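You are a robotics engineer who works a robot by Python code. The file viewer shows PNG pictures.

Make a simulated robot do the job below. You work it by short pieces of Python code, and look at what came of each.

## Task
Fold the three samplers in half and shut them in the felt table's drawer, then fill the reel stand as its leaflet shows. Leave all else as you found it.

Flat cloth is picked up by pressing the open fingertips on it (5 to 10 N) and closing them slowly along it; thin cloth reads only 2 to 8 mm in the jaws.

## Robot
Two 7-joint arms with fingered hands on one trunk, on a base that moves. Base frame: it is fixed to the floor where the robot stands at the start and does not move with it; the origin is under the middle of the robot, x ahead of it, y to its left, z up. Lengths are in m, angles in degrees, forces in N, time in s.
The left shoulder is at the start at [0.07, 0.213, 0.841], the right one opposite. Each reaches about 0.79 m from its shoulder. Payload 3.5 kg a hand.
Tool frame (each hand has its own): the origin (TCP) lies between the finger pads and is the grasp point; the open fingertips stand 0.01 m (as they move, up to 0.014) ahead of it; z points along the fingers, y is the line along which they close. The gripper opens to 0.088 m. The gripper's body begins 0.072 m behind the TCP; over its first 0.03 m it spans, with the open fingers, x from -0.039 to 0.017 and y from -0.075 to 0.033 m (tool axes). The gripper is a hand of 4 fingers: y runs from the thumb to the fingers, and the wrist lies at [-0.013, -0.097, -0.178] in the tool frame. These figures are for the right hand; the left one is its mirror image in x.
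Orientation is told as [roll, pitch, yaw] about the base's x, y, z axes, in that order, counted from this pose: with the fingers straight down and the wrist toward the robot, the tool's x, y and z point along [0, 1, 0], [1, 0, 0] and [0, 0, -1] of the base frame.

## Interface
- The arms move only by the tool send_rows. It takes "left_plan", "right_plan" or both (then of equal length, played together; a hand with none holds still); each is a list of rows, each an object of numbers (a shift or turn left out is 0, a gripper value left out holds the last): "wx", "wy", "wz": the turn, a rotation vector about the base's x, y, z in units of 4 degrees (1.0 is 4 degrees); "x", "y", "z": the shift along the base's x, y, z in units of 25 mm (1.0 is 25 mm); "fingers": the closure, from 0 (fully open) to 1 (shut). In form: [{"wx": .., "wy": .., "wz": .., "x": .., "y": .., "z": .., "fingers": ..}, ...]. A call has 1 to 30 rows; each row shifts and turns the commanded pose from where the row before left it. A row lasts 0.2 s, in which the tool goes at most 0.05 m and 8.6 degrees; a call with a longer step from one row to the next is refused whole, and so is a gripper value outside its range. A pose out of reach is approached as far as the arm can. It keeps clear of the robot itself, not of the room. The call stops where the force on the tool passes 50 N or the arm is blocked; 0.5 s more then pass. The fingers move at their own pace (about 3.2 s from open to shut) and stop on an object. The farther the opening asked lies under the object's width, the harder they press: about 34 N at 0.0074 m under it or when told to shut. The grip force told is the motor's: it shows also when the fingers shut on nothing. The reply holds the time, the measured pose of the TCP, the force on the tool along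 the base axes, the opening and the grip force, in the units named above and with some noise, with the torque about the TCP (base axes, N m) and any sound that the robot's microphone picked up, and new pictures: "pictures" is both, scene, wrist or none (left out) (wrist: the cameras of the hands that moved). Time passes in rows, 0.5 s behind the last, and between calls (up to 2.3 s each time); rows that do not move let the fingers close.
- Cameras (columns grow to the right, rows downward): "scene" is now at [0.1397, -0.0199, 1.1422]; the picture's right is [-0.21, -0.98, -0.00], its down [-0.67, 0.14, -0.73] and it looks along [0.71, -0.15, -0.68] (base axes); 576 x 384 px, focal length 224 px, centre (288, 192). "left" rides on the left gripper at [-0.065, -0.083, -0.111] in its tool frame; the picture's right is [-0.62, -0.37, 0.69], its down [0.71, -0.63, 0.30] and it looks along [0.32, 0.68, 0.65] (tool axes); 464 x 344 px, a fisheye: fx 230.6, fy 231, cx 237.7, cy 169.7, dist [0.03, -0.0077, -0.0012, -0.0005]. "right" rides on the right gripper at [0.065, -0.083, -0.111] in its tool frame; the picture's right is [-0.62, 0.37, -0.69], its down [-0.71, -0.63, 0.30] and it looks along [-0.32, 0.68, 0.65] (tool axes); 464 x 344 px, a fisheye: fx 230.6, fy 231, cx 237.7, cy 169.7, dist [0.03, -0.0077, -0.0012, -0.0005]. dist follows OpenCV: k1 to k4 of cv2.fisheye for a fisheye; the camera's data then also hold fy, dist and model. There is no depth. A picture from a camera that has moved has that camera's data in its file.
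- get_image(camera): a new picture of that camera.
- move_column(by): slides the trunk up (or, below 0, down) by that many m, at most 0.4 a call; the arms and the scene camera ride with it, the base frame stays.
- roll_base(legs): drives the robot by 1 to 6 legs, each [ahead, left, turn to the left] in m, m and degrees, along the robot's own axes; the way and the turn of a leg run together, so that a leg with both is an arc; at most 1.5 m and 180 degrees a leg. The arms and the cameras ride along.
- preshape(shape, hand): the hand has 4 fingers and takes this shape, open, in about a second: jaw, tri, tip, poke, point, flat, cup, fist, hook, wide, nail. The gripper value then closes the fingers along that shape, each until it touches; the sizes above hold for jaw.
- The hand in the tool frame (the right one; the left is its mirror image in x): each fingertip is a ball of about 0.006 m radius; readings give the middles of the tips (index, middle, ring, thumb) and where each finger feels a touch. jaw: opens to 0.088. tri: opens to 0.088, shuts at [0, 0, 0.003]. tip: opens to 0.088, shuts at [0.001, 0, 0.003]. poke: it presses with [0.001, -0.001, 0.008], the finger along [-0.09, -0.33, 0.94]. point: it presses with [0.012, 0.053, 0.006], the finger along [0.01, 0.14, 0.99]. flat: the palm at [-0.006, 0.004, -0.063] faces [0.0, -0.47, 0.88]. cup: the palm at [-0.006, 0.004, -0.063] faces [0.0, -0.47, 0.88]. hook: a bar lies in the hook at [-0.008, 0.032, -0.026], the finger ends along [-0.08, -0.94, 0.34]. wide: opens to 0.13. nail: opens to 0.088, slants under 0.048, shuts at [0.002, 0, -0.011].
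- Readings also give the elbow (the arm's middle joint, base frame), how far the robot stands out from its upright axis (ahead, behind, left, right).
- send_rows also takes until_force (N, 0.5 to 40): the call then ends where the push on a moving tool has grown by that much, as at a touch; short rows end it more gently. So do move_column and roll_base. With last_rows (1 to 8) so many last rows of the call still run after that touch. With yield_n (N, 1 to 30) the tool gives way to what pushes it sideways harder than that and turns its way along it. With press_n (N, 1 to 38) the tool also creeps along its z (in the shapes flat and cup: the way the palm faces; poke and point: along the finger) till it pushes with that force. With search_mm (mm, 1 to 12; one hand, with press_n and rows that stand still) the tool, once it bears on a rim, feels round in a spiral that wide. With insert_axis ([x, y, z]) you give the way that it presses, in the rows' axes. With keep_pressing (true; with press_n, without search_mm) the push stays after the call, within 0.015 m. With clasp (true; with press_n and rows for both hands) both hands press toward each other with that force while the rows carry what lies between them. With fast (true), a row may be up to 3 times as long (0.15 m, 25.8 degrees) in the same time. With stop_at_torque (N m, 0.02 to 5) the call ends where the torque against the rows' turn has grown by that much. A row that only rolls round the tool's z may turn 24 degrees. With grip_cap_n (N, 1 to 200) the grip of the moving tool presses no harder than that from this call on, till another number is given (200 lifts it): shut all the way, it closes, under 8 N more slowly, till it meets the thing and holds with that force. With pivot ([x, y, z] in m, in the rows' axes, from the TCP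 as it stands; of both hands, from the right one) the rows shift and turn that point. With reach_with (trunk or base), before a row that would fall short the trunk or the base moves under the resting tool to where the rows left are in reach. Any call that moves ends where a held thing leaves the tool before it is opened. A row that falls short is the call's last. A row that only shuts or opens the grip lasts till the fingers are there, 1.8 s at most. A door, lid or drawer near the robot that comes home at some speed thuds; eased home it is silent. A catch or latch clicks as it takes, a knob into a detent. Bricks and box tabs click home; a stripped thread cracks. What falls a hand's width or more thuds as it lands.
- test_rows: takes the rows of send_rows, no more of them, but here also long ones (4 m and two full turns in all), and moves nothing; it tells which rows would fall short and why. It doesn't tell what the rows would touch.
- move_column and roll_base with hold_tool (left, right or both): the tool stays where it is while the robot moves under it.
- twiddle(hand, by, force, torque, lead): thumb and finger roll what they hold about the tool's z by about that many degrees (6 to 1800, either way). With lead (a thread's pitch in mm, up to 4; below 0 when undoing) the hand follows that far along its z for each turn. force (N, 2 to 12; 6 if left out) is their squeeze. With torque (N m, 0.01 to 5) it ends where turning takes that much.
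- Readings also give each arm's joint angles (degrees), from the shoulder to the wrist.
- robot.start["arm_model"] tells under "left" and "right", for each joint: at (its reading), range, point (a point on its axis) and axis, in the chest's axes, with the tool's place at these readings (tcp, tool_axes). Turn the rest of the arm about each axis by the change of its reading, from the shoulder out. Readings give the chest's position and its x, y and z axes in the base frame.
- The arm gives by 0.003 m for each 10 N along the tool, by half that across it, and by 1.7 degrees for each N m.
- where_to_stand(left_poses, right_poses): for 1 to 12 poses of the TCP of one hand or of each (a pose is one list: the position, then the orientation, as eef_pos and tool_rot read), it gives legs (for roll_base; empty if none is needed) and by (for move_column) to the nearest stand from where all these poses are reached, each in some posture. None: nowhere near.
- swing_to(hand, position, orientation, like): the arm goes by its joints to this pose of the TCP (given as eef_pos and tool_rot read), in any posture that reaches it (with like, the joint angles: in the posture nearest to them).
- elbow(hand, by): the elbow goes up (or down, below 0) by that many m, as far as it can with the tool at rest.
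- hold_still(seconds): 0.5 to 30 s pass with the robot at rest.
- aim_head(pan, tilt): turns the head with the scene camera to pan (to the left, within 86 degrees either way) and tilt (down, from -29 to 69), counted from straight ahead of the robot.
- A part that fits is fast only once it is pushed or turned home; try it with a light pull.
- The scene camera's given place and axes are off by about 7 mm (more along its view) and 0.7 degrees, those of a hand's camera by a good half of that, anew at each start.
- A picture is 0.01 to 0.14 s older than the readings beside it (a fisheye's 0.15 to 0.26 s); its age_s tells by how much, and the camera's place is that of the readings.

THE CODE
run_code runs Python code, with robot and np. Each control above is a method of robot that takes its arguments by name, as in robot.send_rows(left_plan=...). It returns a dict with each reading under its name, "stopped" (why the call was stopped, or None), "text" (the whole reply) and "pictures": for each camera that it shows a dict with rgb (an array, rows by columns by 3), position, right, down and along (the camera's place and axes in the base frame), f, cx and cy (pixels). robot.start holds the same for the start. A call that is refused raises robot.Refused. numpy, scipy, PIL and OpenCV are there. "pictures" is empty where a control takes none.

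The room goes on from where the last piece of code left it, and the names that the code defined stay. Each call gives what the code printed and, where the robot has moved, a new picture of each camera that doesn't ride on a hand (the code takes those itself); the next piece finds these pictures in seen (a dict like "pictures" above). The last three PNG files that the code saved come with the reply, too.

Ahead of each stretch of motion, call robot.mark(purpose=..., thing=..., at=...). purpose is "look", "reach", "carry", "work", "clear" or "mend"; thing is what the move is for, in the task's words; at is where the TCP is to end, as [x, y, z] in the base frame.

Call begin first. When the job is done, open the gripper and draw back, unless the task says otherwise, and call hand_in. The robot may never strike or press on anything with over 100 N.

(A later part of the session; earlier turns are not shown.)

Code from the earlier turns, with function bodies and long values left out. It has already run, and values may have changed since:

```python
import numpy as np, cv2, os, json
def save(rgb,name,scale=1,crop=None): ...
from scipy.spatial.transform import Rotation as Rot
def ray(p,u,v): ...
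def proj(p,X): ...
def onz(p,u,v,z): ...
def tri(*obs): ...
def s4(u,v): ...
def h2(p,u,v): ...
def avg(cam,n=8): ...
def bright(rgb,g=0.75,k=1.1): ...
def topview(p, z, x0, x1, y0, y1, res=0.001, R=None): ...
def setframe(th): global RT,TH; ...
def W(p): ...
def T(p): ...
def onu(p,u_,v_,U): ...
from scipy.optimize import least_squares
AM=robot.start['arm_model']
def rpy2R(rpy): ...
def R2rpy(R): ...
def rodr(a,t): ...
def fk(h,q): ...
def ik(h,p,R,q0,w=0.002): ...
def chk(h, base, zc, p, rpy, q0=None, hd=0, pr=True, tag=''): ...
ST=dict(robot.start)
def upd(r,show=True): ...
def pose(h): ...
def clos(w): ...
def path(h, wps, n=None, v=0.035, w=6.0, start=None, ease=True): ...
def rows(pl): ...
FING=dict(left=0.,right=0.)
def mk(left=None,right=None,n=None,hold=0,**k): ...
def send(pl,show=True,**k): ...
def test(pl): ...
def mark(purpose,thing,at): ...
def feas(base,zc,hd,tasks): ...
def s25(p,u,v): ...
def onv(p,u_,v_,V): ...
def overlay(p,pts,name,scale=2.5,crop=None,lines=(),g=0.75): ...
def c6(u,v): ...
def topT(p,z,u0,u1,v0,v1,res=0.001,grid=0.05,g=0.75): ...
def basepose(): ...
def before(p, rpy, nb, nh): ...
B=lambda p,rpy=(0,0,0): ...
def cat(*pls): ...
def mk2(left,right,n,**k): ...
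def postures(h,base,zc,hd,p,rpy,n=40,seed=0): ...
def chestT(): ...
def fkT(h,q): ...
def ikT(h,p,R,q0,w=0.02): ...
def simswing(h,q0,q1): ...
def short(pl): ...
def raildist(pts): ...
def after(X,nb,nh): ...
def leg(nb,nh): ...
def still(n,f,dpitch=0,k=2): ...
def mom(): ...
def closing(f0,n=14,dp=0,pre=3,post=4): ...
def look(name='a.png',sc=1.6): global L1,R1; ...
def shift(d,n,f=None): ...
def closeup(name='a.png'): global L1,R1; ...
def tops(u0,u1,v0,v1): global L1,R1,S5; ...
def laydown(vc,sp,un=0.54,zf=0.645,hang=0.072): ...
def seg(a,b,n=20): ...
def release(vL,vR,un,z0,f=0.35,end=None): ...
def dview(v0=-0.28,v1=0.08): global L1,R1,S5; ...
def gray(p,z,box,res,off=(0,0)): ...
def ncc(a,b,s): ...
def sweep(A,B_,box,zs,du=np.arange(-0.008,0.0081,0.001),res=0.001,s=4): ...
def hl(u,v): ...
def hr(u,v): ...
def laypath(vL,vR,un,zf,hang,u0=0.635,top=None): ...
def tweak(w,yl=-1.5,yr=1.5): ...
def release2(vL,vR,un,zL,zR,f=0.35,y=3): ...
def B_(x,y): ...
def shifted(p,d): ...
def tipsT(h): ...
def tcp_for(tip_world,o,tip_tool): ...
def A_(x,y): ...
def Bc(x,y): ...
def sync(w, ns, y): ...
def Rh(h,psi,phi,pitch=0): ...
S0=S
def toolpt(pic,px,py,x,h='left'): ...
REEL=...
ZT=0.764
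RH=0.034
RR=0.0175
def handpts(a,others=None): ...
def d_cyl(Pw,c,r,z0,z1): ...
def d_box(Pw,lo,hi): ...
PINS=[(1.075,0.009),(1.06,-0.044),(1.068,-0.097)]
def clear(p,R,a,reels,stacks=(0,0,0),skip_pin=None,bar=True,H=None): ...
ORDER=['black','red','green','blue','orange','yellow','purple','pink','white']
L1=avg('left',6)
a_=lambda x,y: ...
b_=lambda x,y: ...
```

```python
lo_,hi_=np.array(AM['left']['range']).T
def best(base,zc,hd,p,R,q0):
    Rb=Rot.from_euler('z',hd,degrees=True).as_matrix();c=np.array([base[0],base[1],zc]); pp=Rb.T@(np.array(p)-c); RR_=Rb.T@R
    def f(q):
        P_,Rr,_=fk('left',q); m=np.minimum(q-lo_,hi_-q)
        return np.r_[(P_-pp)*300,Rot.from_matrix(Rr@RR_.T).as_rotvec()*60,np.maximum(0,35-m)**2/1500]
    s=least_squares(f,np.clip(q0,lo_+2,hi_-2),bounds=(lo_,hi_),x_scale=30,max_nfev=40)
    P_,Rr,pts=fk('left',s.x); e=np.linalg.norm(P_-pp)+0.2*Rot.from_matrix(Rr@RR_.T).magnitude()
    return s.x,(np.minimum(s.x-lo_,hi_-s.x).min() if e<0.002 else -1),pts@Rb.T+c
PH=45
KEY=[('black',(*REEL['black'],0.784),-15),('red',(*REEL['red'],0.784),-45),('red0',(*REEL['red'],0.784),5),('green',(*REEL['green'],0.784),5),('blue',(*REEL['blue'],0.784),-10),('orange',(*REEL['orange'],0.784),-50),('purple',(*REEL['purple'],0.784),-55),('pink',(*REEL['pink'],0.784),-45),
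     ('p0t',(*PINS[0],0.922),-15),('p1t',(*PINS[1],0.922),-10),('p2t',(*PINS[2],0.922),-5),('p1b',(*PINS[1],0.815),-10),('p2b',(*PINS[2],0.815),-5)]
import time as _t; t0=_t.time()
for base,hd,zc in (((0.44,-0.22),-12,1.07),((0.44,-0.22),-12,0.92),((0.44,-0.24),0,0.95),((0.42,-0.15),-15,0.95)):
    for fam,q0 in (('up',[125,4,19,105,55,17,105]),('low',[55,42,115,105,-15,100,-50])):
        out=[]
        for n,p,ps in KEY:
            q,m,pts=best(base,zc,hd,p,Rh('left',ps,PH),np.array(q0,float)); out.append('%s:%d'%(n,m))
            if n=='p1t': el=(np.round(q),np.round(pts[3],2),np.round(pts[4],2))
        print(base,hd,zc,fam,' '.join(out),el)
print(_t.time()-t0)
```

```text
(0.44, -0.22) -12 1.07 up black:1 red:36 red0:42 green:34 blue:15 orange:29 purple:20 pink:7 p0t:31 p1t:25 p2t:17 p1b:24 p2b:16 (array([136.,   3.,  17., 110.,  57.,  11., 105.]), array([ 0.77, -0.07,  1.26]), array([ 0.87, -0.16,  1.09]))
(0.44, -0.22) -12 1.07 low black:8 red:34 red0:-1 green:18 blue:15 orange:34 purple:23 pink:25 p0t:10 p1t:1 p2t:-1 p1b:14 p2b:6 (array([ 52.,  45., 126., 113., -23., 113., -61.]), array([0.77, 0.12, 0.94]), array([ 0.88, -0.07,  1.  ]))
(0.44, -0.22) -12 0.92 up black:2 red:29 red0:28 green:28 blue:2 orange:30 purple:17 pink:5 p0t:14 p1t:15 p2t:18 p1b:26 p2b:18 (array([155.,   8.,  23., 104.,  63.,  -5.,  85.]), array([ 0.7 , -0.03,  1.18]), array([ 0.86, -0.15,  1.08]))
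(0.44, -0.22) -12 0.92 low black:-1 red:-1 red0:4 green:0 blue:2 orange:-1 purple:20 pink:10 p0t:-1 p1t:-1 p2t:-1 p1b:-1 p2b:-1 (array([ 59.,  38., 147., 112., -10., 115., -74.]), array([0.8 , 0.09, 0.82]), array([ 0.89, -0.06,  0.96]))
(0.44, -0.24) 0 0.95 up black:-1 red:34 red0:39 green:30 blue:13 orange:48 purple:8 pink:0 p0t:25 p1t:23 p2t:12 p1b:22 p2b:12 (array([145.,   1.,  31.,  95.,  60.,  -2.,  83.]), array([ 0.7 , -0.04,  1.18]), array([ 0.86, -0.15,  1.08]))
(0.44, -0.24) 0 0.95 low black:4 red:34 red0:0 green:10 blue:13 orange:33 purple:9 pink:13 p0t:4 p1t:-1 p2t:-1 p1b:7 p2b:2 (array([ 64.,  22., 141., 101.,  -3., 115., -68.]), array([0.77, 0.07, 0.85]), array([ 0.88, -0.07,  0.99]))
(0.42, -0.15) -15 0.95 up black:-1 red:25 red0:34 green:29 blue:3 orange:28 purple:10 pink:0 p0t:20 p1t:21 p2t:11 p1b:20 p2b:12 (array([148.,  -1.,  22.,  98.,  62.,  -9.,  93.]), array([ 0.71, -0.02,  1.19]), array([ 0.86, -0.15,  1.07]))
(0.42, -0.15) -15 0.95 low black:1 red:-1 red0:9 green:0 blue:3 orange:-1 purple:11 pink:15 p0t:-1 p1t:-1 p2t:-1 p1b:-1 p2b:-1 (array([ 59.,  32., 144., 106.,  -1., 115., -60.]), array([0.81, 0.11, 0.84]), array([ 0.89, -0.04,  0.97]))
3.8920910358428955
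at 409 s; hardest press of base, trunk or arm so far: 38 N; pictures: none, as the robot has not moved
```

```python
KEY=[('black',(*REEL['black'],0.784),-45),('red',(*REEL['red'],0.784),5),('green',(*REEL['green'],0.784),5),('blue',(*REEL['blue'],0.784),-25),('orange',(*REEL['orange'],0.784),-45),('yellow',(*REEL['yellow'],0.784),-15),('purple',(*REEL['purple'],0.784),-60),('pink',(*REEL['pink'],0.784),-60),('white',(*REEL['white'],0.784),-45),
     ('p0t',(*PINS[0],0.922),-15),('p1t',(*PINS[1],0.922),-10),('p2t',(*PINS[2],0.922),-5),('p2b',(*PINS[2],0.815),-5)]
for base,hd,zc in (((0.44,-0.22),-12,1.07),((0.42,-0.24),-10,1.07),((0.42,-0.24),-20,1.07),((0.40,-0.25),-15,1.07),((0.42,-0.28),-8,1.07),((0.42,-0.24),-15,1.13)):
    out=[]
    for n,p,ps in KEY:
        q,m,pts=best(base,zc,hd,p,Rh('left',ps,PH),np.array([125,4,19,105,55,17,105.])); out.append('%s:%d'%(n,m))
    for n,p,o in (('bar+',(1.01,0.34,0.775),[45,-8,8]),('barP+',(1.066,-0.044,0.91),[45,-8,0]),('bar-',(1.01,0.34,0.775),[-45,-8,8]),('barP-',(1.066,-0.044,0.91),[-45,-8,0])):
        q,m,pts=best(base,zc,hd,p,rpy2R(o),np.array([125,10,30,95,40,10,0.])); out.append('%s:%d'%(n,m))
    print(base,hd,zc,' '.join(out))
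```

```text
(0.44, -0.22) -12 1.07 black:24 red:42 green:34 blue:14 orange:33 yellow:26 purple:22 pink:24 white:19 p0t:31 p1t:25 p2t:17 p2b:16 bar+:48 barP+:19 bar-:-1 barP-:31
(0.42, -0.24) -10 1.07 black:29 red:46 green:36 blue:20 orange:35 yellow:32 purple:21 pink:26 white:27 p0t:34 p1t:27 p2t:19 p2b:18 bar+:54 barP+:20 bar-:-1 barP-:37
(0.42, -0.24) -20 1.07 black:30 red:48 green:34 blue:18 orange:31 yellow:29 purple:29 pink:28 white:20 p0t:26 p1t:29 p2t:25 p2b:24 bar+:37 barP+:26 bar-:-1 barP-:34
(0.4, -0.25) -15 1.07 black:32 red:46 green:39 blue:22 orange:22 yellow:35 purple:26 pink:29 white:27 p0t:33 p1t:32 p2t:23 p2b:23 bar+:54 barP+:25 bar-:-1 barP-:35
(0.42, -0.28) -8 1.07 black:32 red:51 green:39 blue:25 orange:23 yellow:38 purple:25 pink:28 white:26 p0t:34 p1t:31 p2t:22 p2b:22 bar+:59 barP+:24 bar-:-1 barP-:41
(0.42, -0.24) -15 1.13 black:31 red:47 green:38 blue:26 orange:26 yellow:38 purple:25 pink:28 white:27 p0t:35 p1t:29 p2t:21 p2b:21 bar+:67 barP+:23 bar-:-1 barP-:42
at 409 s; hardest press of base, trunk or arm so far: 38 N; pictures: none, as the robot has not moved
```

```python
NB,NH=(0.41,-0.24),-15
mark('clear','drawer',[0.53,-0.17,0.76])
pl=mk(left=[([0.585,-0.184,0.68],[0,-38,-5],0.85),([0.53,-0.165,0.76],[0,-22,0],0.7)],v=0.03)
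print(short(pl)[0],len(pl['left_plan']))
r=send(pl)
tgt=B([0.965,-0.20,0.885],R2rpy(Rh('left',-45,PH)))
b,hd=basepose()
qt,m,pts=best(b,ST['chest position'][2],hd,tgt[0],tgt[1],np.array([125,4,19,105,55,17,105.])); print(tgt[0],R2rpy(tgt[1]),np.round(qt),m)
q0=np.array(ST['left_joint angles']); H=handpts(0.03)
for s in np.linspace(0,1,9):
    p,R,pts=fkT('left',q0+(qt-q0)*s); Pw=H[:,:3]@R.T+p
    print(np.round(p,3),'table %.3f'%(d_box(Pw,[0.64,-0.5,0.6],[1.2,0.5,0.77])-H[:,3]).min(),'elbow',np.round(pts[3],2),'rail %.2f'%raildist(pts))
```

```text
0 7
stopped: None | t 411.4 | base [-0.0564, -0.2154, -9.8] chest z 1.0689 out [0.59, 0.26, 0.4, 0.55]
  left [ 0.5331 -0.164   0.7603] rpy [ -0.1 -21.9   0. ] F [-0.4 -0.1  0.3] w 0.0254 g 0.0 q [ 58  32  95 106   6  74 -89] el [0.27 0.12 0.93]
  right [ 0.4202 -0.5306  0.8598] rpy [  0.3  -8.  -11.9] F [-0.1  0.3 -0.7] w 0.0535 g 0.1 q [147  64  26 137  53  36 -20] el [ 0.15 -0.69  1.17]
   left joints allow a turn about the tool's z of: [190.0, -70.0] | hardest press of base, trunk or arm so far: 38 N | stops so far: 1
[ 0.5068 -0.0392  0.885 ] [-45.    -0.    60.04] [133.   9.  30. 128.  56.  38.  94.] 16.15207472947445
[ 0.532 -0.163  0.762] table 0.073 elbow [0.28 0.12 0.93] rail 0.33
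[ 0.517 -0.221  0.787] table 0.092 elbow [0.3  0.11 0.96] rail 0.32
[ 0.495 -0.258  0.802] table 0.117 elbow [0.32 0.1  1.  ] rail 0.31
[ 0.474 -0.272  0.806] table 0.137 elbow [0.33 0.09 1.04] rail 0.30
[ 0.46  -0.263  0.805] table 0.149 elbow [0.33 0.07 1.08] rail 0.30
[ 0.459 -0.232  0.804] table 0.149 elbow [0.33 0.06 1.13] rail 0.31
[ 0.47  -0.181  0.812] table 0.141 elbow [0.32 0.05 1.17] rail 0.32
[ 0.489 -0.114  0.837] table 0.137 elbow [0.3  0.04 1.21] rail 0.34
[ 0.506 -0.036  0.884] table 0.156 elbow [0.28 0.03 1.25] rail 0.36
at 411 s; hardest press of base, trunk or arm so far: 38 N; pictures: scene
```

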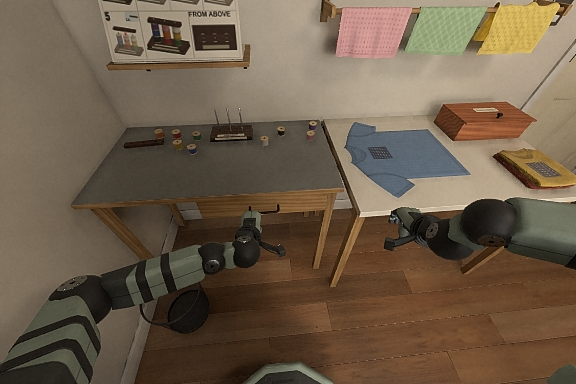

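```python
mark('reach','black reel',[0.965,-0.20,0.885])
o=R2rpy(tgt[1]); 
r=robot.swing_to(hand='left',position=[float(x) for x in W(tgt[0])],orientation=[float(o[0]),float(o[1]),float(o[2]-9.84)],like=[float(x) for x in qt]); upd(r,True)
if not r['stopped']:
    r=robot.preshape(shape='tip',hand='left'); upd(r,False); FING['left']=0.0; print(r['left_fingertips'])
    r=robot.roll_base(legs=[leg(NB,NH)]); upd(r,True); print(basepose())
    L1=avg('left',4); save(bright(L1['rgb']),'a.png',2.5)
```

```text
stopped: None | t 415.3 | base [-0.0564, -0.2155, -9.8] chest z 1.0699 out [0.55, 0.26, 0.3, 0.55]
  left [ 0.5072 -0.0395  0.8851] rpy [-44.8  -0.2  59.9] F [-0.4 -0.5  0.8] w 0.0254 g 0.2 q [134   8  29 128  56  38  94] el [0.28 0.02 1.26]
  right [ 0.4202 -0.5308  0.8597] rpy [  0.3  -8.  -11.9] F [-0.   0.2 -0.7] w 0.0535 g 0.0 q [147  64  26 137  53  36 -20] el [ 0.15 -0.69  1.17]
   hardest press of base, trunk or arm so far: 38 N | stops so far: 1
[[0.001, 0.0481, 0.0019], [0.0072, -0.0025, -0.0376], [0.0215, -0.0063, -0.0426], [-0.0001, -0.0497, 0.0007]]
stopped: None | t 419.3 | base [0.3517, -0.3003, -23.4] chest z 1.0698 out [0.56, 0.26, 0.3, 0.55]
  left [ 0.9535 -0.1849  0.8859] rpy [-44.8  -0.3  45.8] F [-0.5 -0.3  0.8] w 0.082 g 0.0 q [134   8  30 128  56  38  95] el [ 0.75 -0.07  1.26]
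  right [ 0.7507 -0.6402  0.8603] rpy [  0.4  -8.1 -25.8] F [-0.1  0.2 -0.7] w 0.0535 g 0.0 q [147  64  26 137  53  36 -20] el [ 0.45 -0.73  1.17]
   hardest press of base, trunk or arm so far: 38 N | stops so far: 1
(array([ 0.3978, -0.2358]), np.float64(-13.559999999999999))
at 419 s; hardest press of base, trunk or arm so far: 38 N; pictures: scene, a.png
```

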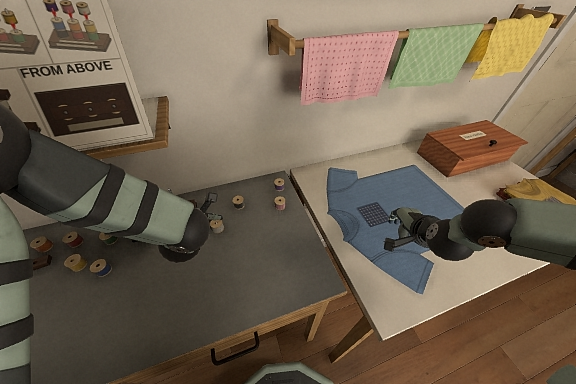

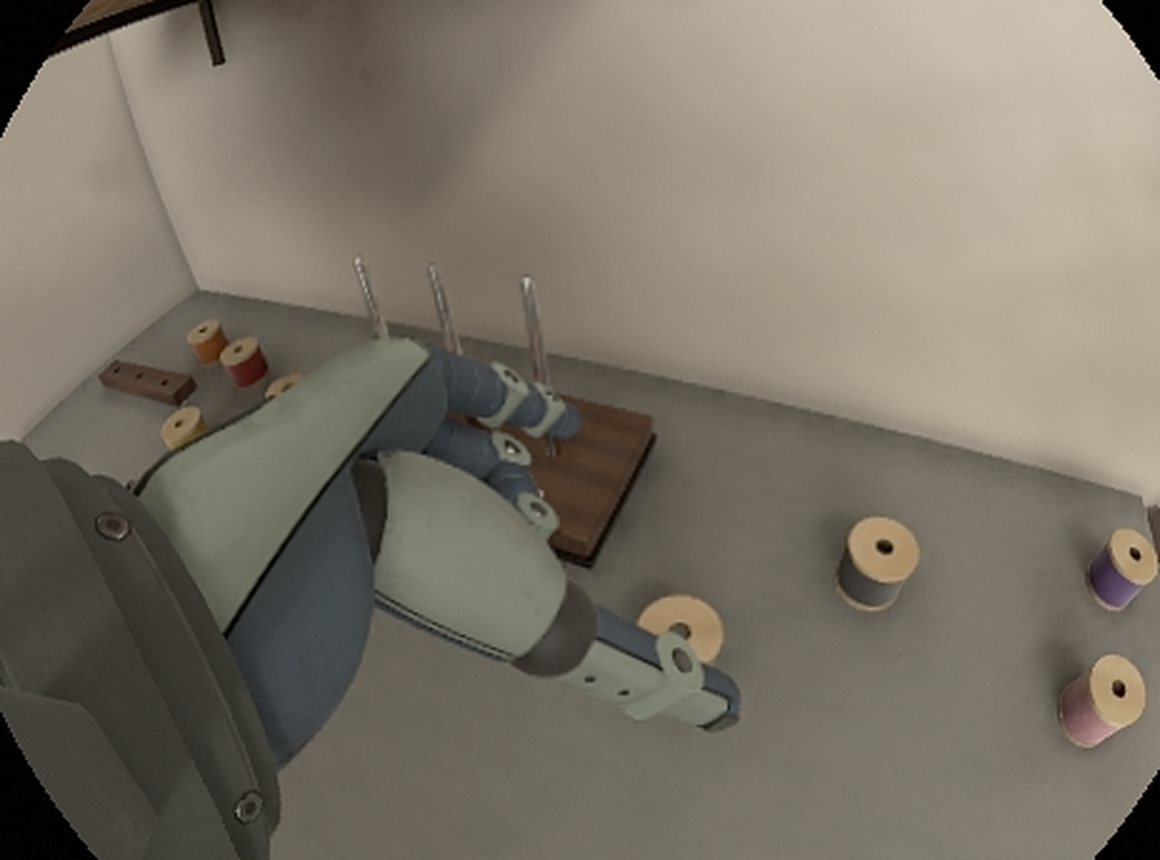

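```python
p,R=pose('left'); print(R.T@(T(L1['position'])-p), R.T@T(L1['right']), R.T@T(L1['down']), R.T@T(L1['along']))
def ball(pic,c,r,n=40):
    o=T(pic['position']); d=np.array(c)-o; d/=np.linalg.norm(d); a=np.cross(d,[0.3,0.2,1]); a/=np.linalg.norm(a); b=np.cross(d,a); t=np.linspace(0,2*np.pi,n)
    return np.array(c)+r*(np.outer(np.cos(t),a)+np.outer(np.sin(t),b))
tp=tipsT('left')
overlay(L1,tp,'a.png',8,(180,130,320,310),[ball(L1,tp[0],0.006),ball(L1,tp[3],0.006)])
```

```text
[-0.0662 -0.0831 -0.1113] [-0.6203 -0.367   0.6932] [ 0.7138 -0.6304  0.3051] [0.3251 0.684  0.6531]
at 419 s; hardest press of base, trunk or arm so far: 38 N; pictures: a.png
```

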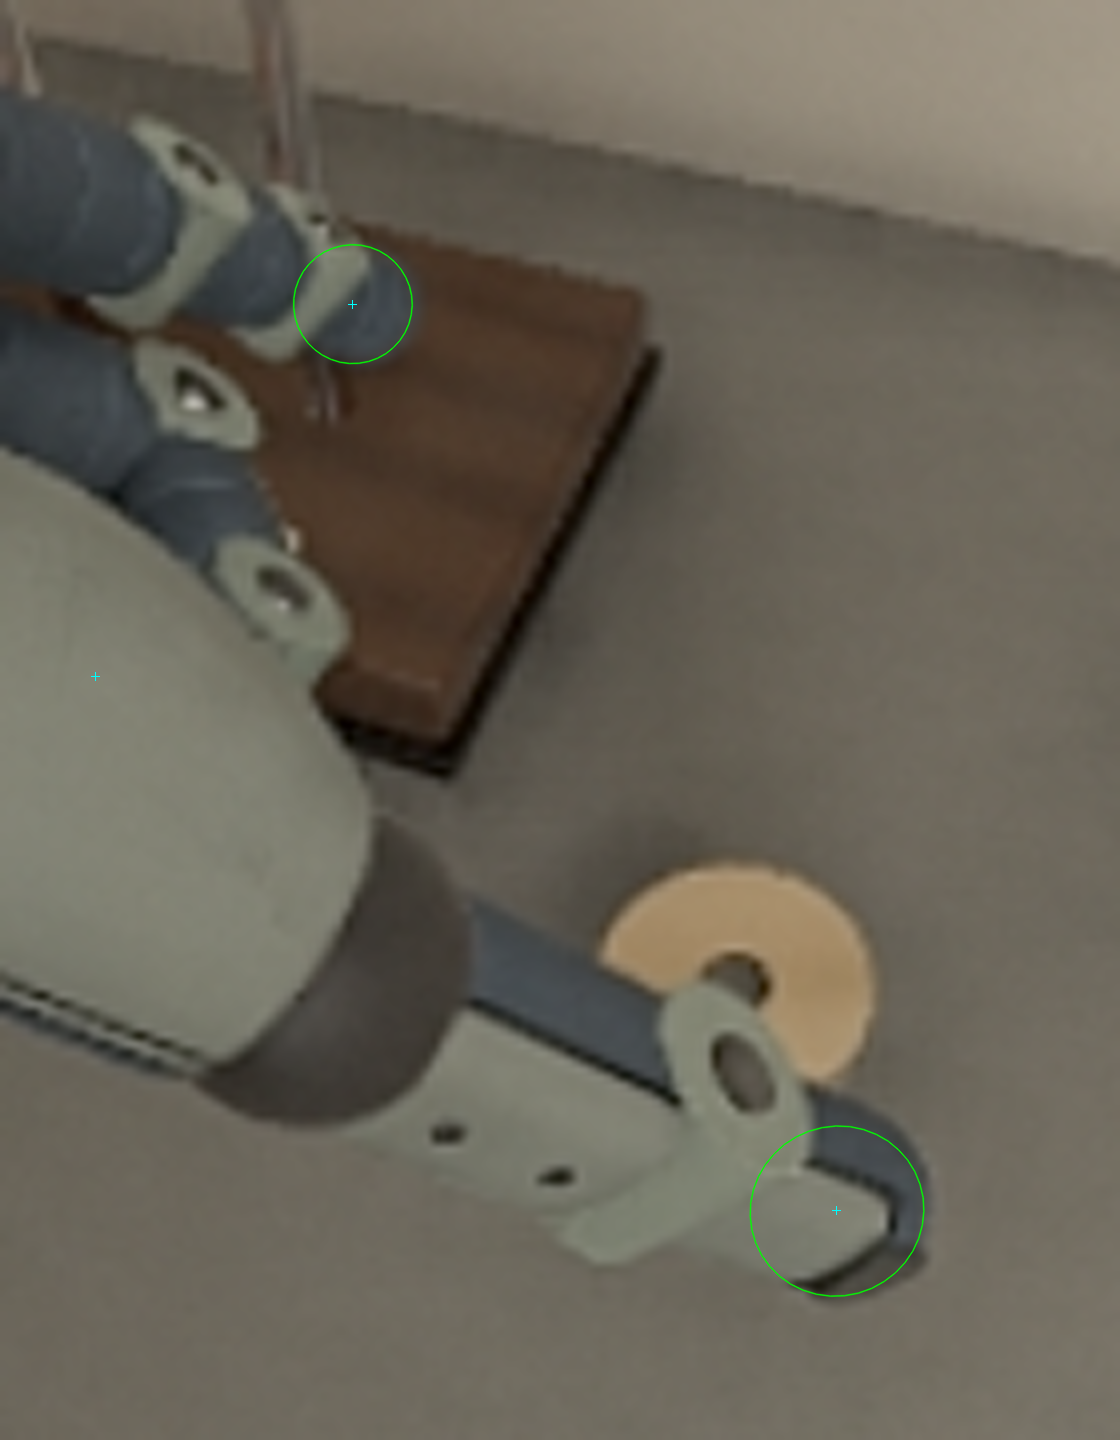

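```python
from scipy.ndimage import map_coordinates, gaussian_filter1d
def samp(pic,X,ch):
    px=proj(pic,W(X.reshape(-1,3)) if False else np.array(X).reshape(-1,3)@WM.T); return map_coordinates(ch,[px[:,1],px[:,0]],order=3,mode='nearest').reshape(X.shape[:-1])
WM=np.array([W(e) for e in np.eye(3)]).T
def beige(pic):
    a=np.asarray(pic['rgb'],float); return (a[...,0]-a[...,2]), a.mean(2)
def circfit(pts,c0,r0,fixr=None):
    f=(lambda x:(np.hypot(*(pts-x[:2]).T)-(fixr or x[2]))*1000)
    s=least_squares(f,np.r_[c0,r0],loss='cauchy',f_scale=0.2); res=f(s.x); return s.x[:2],(fixr or s.x[2]),np.abs(res)<0.45,res
def fitreel(pic,c0,z,show=None,fixR=None):
    rb,lum=beige(pic); c=np.array(c0[:2],float); cam=T(pic['position'])
    # coarse: best match of a beige ring with a dark hole
    g=np.arange(-0.012,0.0121,0.001); an=np.linspace(0,2*np.pi,24,endpoint=False); ring=np.c_[np.cos(an),np.sin(an)]
    C=np.array([[c[0]+a,c[1]+b] for a in g for b in g])
    def mean_r(r,ch): 
        X=np.concatenate([C[:,None,:]+r*ring[None],np.full((len(C),24,1),z)],2); return samp(pic,X,ch).mean(1)
    sc=(mean_r(0.0075,lum)+mean_r(0.0125,lum))/2-mean_r(0.0015,lum)+(mean_r(0.0135,rb)-mean_r(0.021,rb)*0.5); c=C[np.argmax(sc)]
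    an=np.linspace(0,2*np.pi,90,endpoint=False); ring=np.c_[np.cos(an),np.sin(an)]
    def edges(c,r0,r1,ch,sign):
        rs=np.linspace(r0,r1,61); X=np.concatenate([c+ring[:,None,:]*rs[None,:,None],np.full((90,61,1),z)],2); S_=samp(pic,X,ch)
        G=sign*gaussian_filter1d(S_,2,axis=1,order=1); k=G[:,3:-3].argmax(1)+3; st=G[np.arange(90),k]
        a,b,d=G[np.arange(90),k-1],st,G[np.arange(90),k+1]; kk=k+np.clip(0.5*(a-d)/np.minimum(a-2*b+d,-1e-9),-.5,.5)
        return c+ring*(r0+kk*(rs[1]-rs[0]))[:,None],st
    for it in range(2):
        ph,st=edges(c,0.002,0.0075,lum,1); ok=st>0.35*np.percentile(st,80); ch_,rh,inh,_=circfit(ph[ok],c,0.0042); ph=ph[ok][inh]; c=ch_
    tocam=(cam[:2]-c)/np.linalg.norm(cam[:2]-c)
    po,st=edges(c,0.013,0.0215,rb+0.5*lum,-1); ok=(ring@tocam<0.25)&(st>0.4*np.percentile(st,75)); co,ro,ino,_=circfit(po[ok],c,0.017,fixR); po=po[ok][ino]
    out=dict(hole=np.r_[ch_,z],rh=rh,nh=len(ph),out=np.r_[co,z],ro=ro,no=len(po),rc=np.median(np.hypot(*(po-ch_).T)))
    if show is not None:
        hs=0.026; res=0.00013; n=int(2*hs/res); U,V=np.meshgrid(c[0]+hs-np.arange(n)*res,c[1]+hs-np.arange(n)*res,indexing='ij'); X=np.stack([U,V,np.full_like(U,z)],-1)
        im=bright(np.clip(np.stack([samp(pic,X,np.asarray(pic['rgb'],float)[...,k]) for k in range(3)],-1),0,255)).astype(np.uint8).copy()
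        for q in np.r_[ph,po,[ch_]]: cv2.circle(im,(int(round((c[1]+hs-q[1])/res)),int(round((c[0]+hs-q[0])/res))),1,(0,255,255),-1)
        show.append(im)
    return out
def pf(o): return 'hole %s r %.4f (%d) | flange %s r %.4f (%d) rc %.4f'%(np.round(o['hole'],4),o['rh'],o['nh'],np.round(o['out'][:2],4),o['ro'],o['no'],o['rc'])
VIEW={'v0':L1}
ims=[]
for n in ('black','pink','purple'):
    o=fitreel(L1,REEL[n],0.798,ims); print(n,pf(o))
save(np.hstack(ims),'a.png')
```

```text
black hole [ 1.0457 -0.2774  0.798 ] r 0.0043 (90) | flange [ 1.0459 -0.2775] r 0.0173 (51) rc 0.0174
pink hole [ 1.001  -0.4067  0.798 ] r 0.0044 (88) | flange [ 1.0009 -0.4067] r 0.0176 (51) rc 0.0176
purple hole [ 1.0844 -0.4301  0.798 ] r 0.0042 (88) | flange [ 1.0843 -0.4303] r 0.0175 (41) rc 0.0175
at 419 s; hardest press of base, trunk or arm so far: 38 N; pictures: a.png
```

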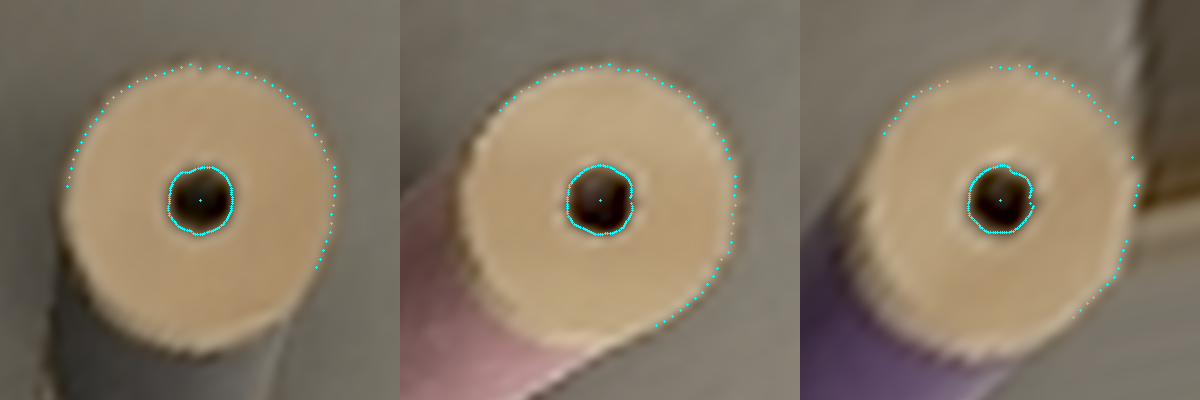

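```python
for n,(a,b) in [('mid PIP',(197,395)),('mid DIP',(283,592))]: print(n,np.round(toolpt(L1,180+(a+.5)/8-.5,130+(b+.5)/8-.5,0.002),4))
OTH=[[(0.008,0.021,-0.06,.011),(0.009,0.027,-0.026,.008),(0.008,0.008,-0.022,.007),(0.0072,-0.0025,-0.0376,.006)],[(0.028,0.019,-0.062,.011),(0.026,0.023,-0.029,.008),(0.024,0.004,-0.027,.007),(0.0215,-0.0063,-0.0426,.006)]]
GP=np.array([0,0,0.0035])
def tcp(c,R): return np.array(c,float)-R@GP
def pathclear(h,wps,a,reels,stacks=(0,0,0),**k):
    _,L=path(h,wps,**k); H=handpts(a,OTH); out=[clear(p,R,a,reels,stacks,H=H) for p,R,f in L]; i=int(np.argmin([o[0] for o in out])); return 'min %.3f %s at row %d/%d, table %.3f'%(out[i][0],out[i][1],i,len(out),min(o[2] for o in out))
REEL['black']=(1.0457,-0.2774); REEL['pink']=(1.001,-0.4067); REEL['purple']=(1.0844,-0.4301)
Rg=Rh('left',-45,PH)
wps=[(tcp([1.01,-0.245,0.85],Rg),Rg,0.3),(tcp([1.040,-0.272,0.818],Rg),Rg,0.42)]
print(pathclear('left',wps,0.035,ORDER[1:],v=0.03), clear(tcp([*REEL['black'],0.784],Rg),Rg,0.03,ORDER[1:],H=handpts(0.031,OTH)))
mark('reach','black reel',[1.0457,-0.2774,0.784])
pl=mk(left=wps,v=0.025); s=short(pl); print(s[0],len(pl['left_plan']))
if s[0]==0:
    r=send(pl); print(r['left_fingertips'])
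    L1=avg('left',4); VIEW['v1']=L1; save(bright(L1['rgb']),'b.png',2.5)
    ims=[]
    for z in (0.792,0.798,0.804):
        a=fitreel(VIEW['v0'],REEL['black'],z); b=fitreel(L1,REEL['black'],z,ims); print(z,np.round(a['hole']-b['hole'],4),a['rc'],pf(b))
    save(np.hstack(ims),'a.png')
```

```text
mid PIP [ 0.002   0.0263 -0.0247]
mid DIP [ 0.002   0.0038 -0.0241]
min 0.039 white at row 6/7, table 0.048 (0.01694744246365112, 'white', 0.014353553390593304)
0 8
stopped: None | t 421.3 | base [0.3517, -0.3002, -23.4] chest z 1.0698 out [0.66, 0.26, 0.27, 0.55]
  left [ 1.0388 -0.2706  0.82  ] rpy [-45.   0.  45.] F [-0.5 -0.2  0.8] w 0.0523 g 0.1 q [116  -2  30  95  47  32  81] el [ 0.78 -0.13  1.17]
  right [ 0.7518 -0.6402  0.8598] rpy [  0.3  -8.1 -25.8] F [-0.1  0.1 -0.6] w 0.0535 g 0.0 q [147  64  26 137  53  36 -20] el [ 0.45 -0.73  1.17]
   left joints allow a turn about the tool's z of: [50.0, -210.0] | hardest press of base, trunk or arm so far: 38 N | stops so far: 1
[[-0.0006, 0.0327, 0.0036], [0.0081, -0.0034, -0.0397], [0.0207, -0.0063, -0.0472], [-0.0006, -0.0324, 0.0034]]
0.792 [-0.0011  0.0001  0.    ] 0.017924052737688802 hole [ 1.0517 -0.279   0.792 ] r 0.0044 (78) | flange [ 1.0515 -0.279 ] r 0.0176 (52) rc 0.0175
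0.798 [-0.0023  0.0027  0.    ] 0.01743157516183898 hole [ 1.048  -0.2801  0.798 ] r 0.0042 (78) | flange [ 1.0478 -0.2801] r 0.0170 (53) rc 0.0169
0.804 [-0.0034  0.0053  0.    ] 0.016931218739910766 hole [ 1.0443 -0.2811  0.804 ] r 0.0041 (78) | flange [ 1.0441 -0.2812] r 0.0163 (53) rc 0.0162
at 421 s; hardest press of base, trunk or arm so far: 38 N; pictures: scene, b.png, a.png
```

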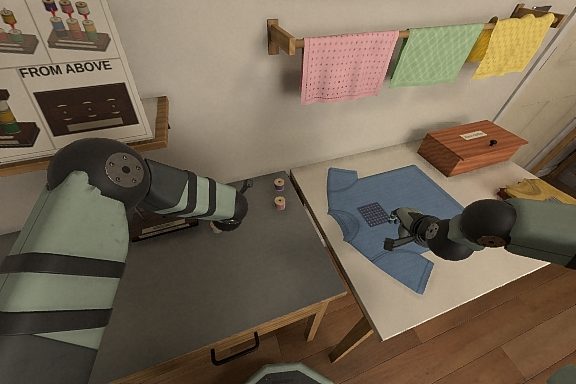

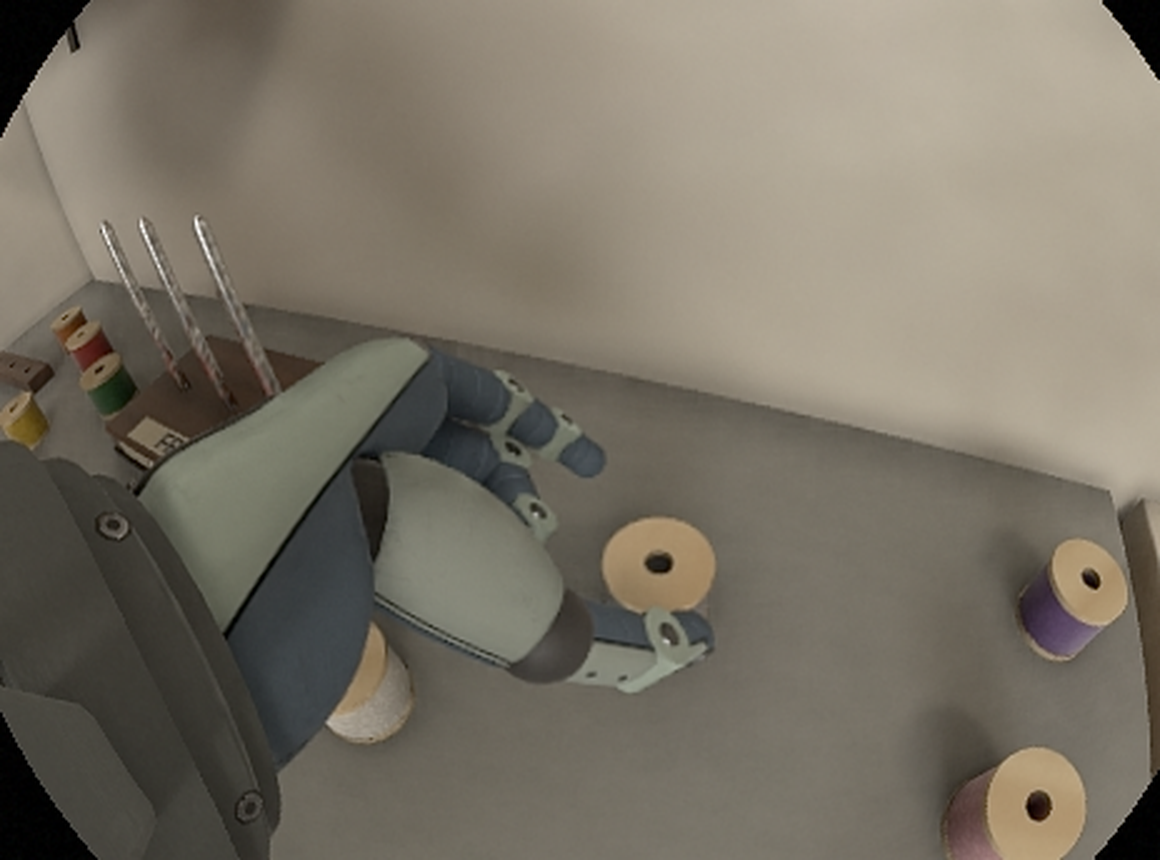

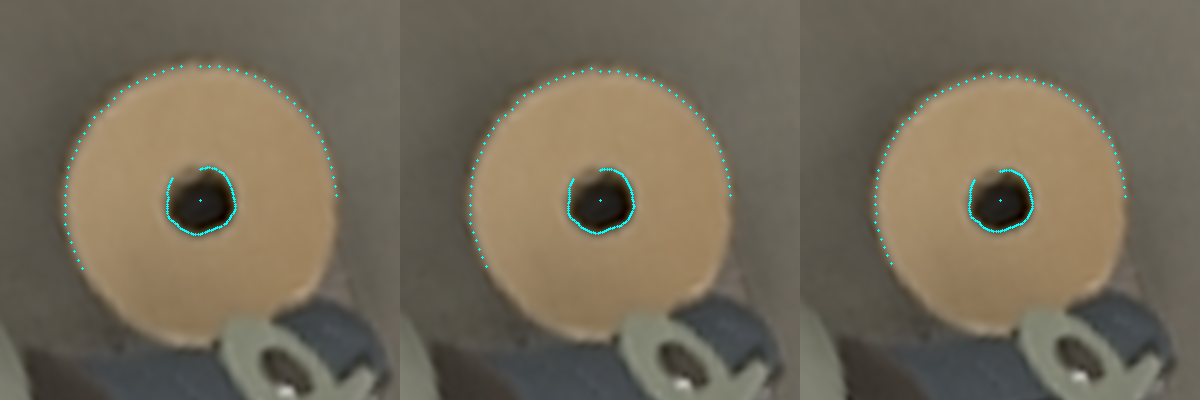

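```python
def holepx(pic,c,z): return proj(pic,W(fitreel(pic,c,z)['hole']))
for n in ('black','pink','purple'):
    X,e=tri(*[(VIEW[k],*holepx(VIEW[k],REEL[n],0.794)) for k in('v0','v1')]); print(n,np.round(T(X),4),e); REEL[n]=tuple(T(X)[:2])
def circ(c,z,r,n=48): t=np.linspace(0,2*np.pi,n); return np.c_[c[0]+r*np.cos(t),c[1]+r*np.sin(t),np.full(n,z)]
o=fitreel(L1,REEL['purple'],0.792); c=o['hole']; print(pf(o))
overlay(L1,[c],'a.png',14,(398,208,460,272),[circ(c,0.792,o['rc']),circ(c,0.760,o['rc'])])
save(bright(VIEW['v0']['rgb']),'b.png',10,(130,90,240,190)); save(bright(VIEW['v1']['rgb']),'c.png',10,(25,75,125,175))
```

```text
black [ 1.0517 -0.279   0.7912] [0.0004, 0.0004]
pink [ 1.0055 -0.4116  0.791 ] [0.0011, 0.0011]
purple [ 1.0813 -0.4259  0.8018] [0.0009, 0.0009]
hole [ 1.0906 -0.4336  0.792 ] r 0.0045 (90) | flange [ 1.0905 -0.4337] r 0.0178 (53) rc 0.0178
at 421 s; hardest press of base, trunk or arm so far: 38 N; pictures: a.png, b.png, c.png
```

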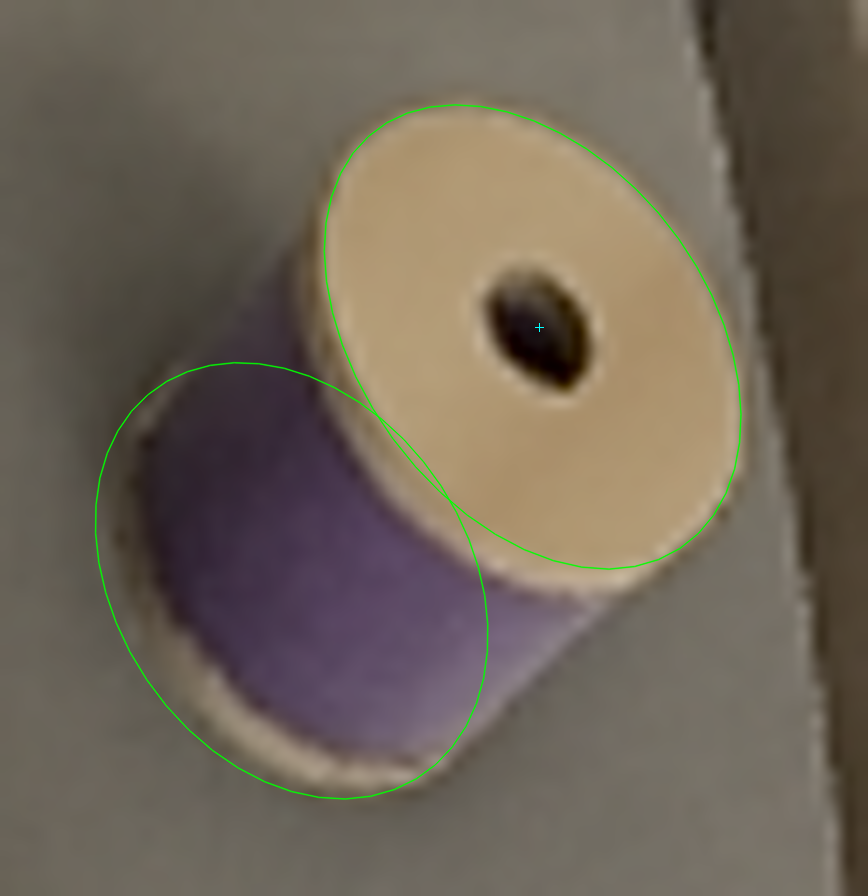

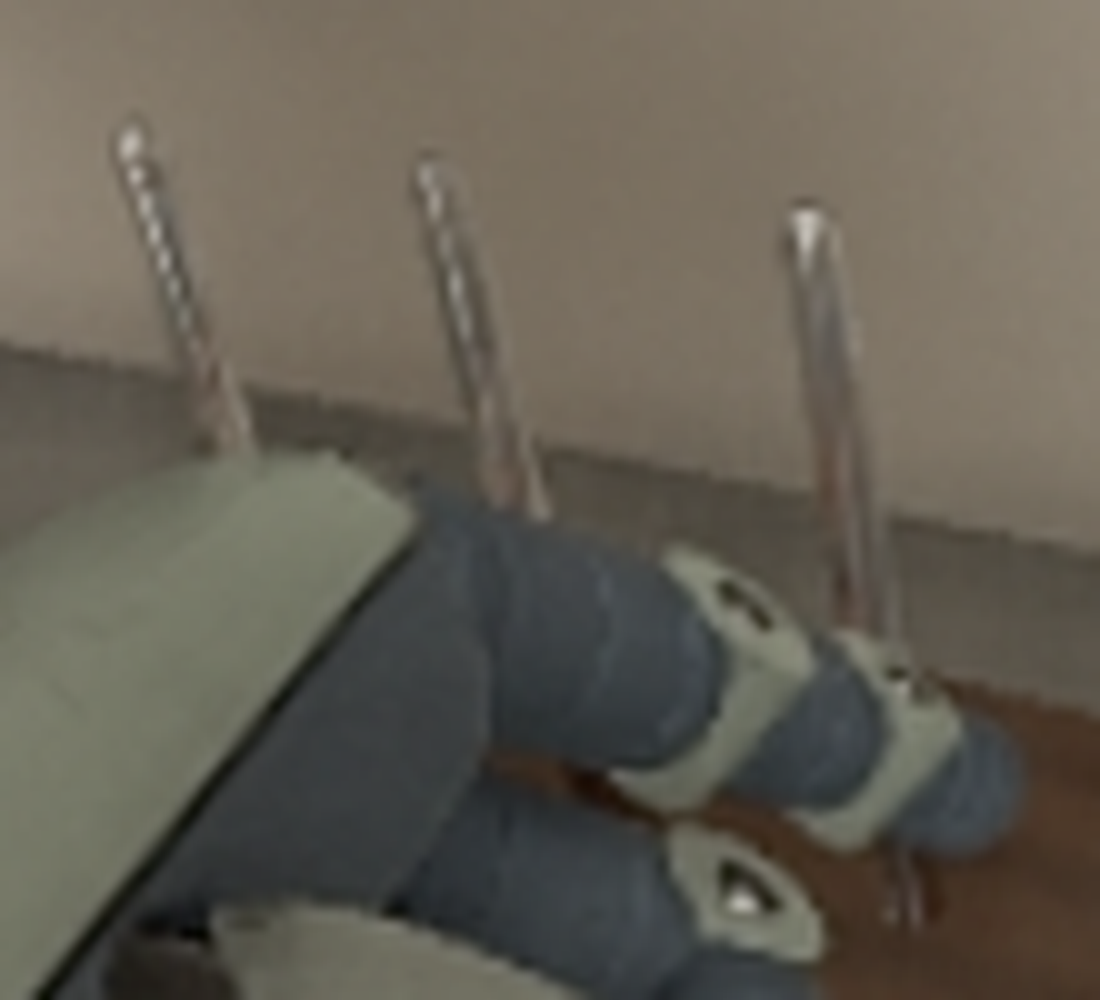

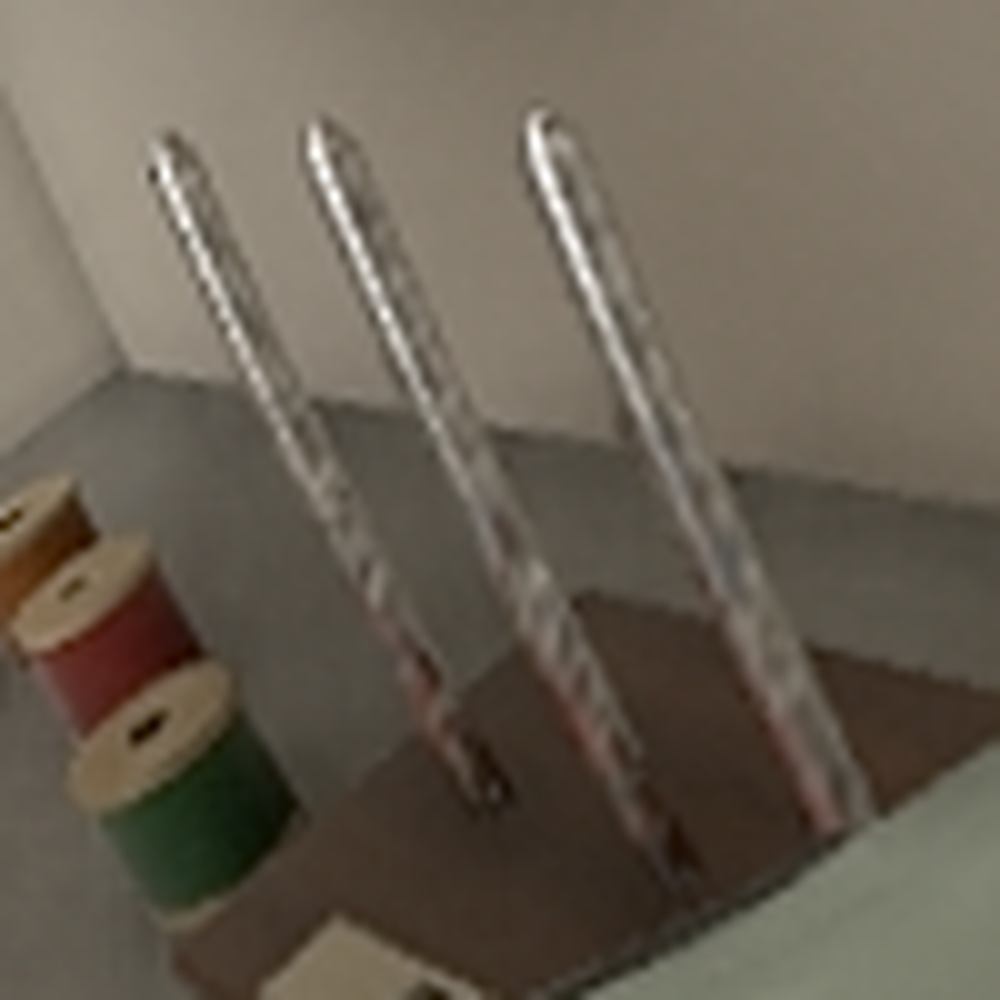

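```python
v0=lambda x,y:(VIEW['v0'],130+(x+.5)/10-.5,90+(y+.5)/10-.5); v1=lambda x,y:(VIEW['v1'],25+(x+.5)/10-.5,75+(y+.5)/10-.5)
TIP=[]
for a,b in [((130,122),(163,132)),((429,154),(317,119)),((808,203),(540,107))]:
    X,e=tri(v0(*a),v1(*b)); TIP.append(T(X)); print(np.round(T(X),4),e)
for z in (0.778,0.783): print(z,np.round(T(onz(*v1(490,803),z)),4),np.round(T(onz(*v1(685,875),z)),4),np.round(T(onz(*v0(905,918),z)),4))
ZT=0.761; RH=0.031; RR=0.0178; ZTOP=0.792
c=fitreel(L1,REEL['black'],ZTOP); c=(c['hole']+c['out'])/2; print(c)
pl=mk(left=[(tcp([c[0],c[1],0.803],Rg),Rg,0.45),(tcp([c[0],c[1],0.779],Rg),Rg,0.47)],v=0.012)
print(short(pl)[0],len(pl['left_plan']))
r=send(pl); print(np.round(tipsT('left'),4))
L1=avg('left',3); ims=[]; o=fitreel(L1,c,ZTOP,ims); print(pf(o)); save(bright(L1['rgb']),'b.png',5,(170,120,340,290))
```

```text
[1.0611 0.0093 0.8883] [0.0003, 0.0003]
[ 1.061  -0.0438  0.8894] [0.0002, 0.0002]
[ 1.0615 -0.0973  0.8901] [0.0, 0.0]
0.778 [1.0594 0.0086 0.778 ] [ 1.0611 -0.044   0.778 ] [ 1.06   -0.0967  0.778 ]
0.783 [ 1.0564 -0.0008  0.783 ] [ 1.058  -0.0519  0.783 ] [ 1.056  -0.0994  0.783 ]
[ 1.0516 -0.279   0.792 ]
0 6
stopped: None | t 422.8 | base [0.3517, -0.3002, -23.4] chest z 1.0698 out [0.67, 0.26, 0.27, 0.55]
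  left [ 1.0504 -0.2768  0.781 ] rpy [-45.    0.   45.1] F [-0.4 -0.2  0.9] w 0.0461 g 0.0 q [108  -3  28  87  44  32  79] el [ 0.79 -0.14  1.14]
  right [ 0.7519 -0.6402  0.8598] rpy [  0.3  -8.  -25.8] F [-0.   0.2 -0.9] w 0.0535 g 0.1 q [147  64  26 137  53  36 -20] el [ 0.45 -0.73  1.17]
   left joints allow a turn about the tool's z of: [60.0, -190.0] | hardest press of base, trunk or arm so far: 38 N | stops so far: 1
[[ 1.0724 -0.2578  0.7787]
 [ 1.024  -0.2551  0.8039]
 [ 1.0125 -0.2476  0.7986]
 [ 1.0307 -0.2995  0.7791]]
hole [ 1.0497 -0.2795  0.792 ] r 0.0043 (90) | flange [ 1.0496 -0.2797] r 0.0169 (51) rc 0.0169
at 423 s; hardest press of base, trunk or arm so far: 38 N; pictures: scene, b.png
```

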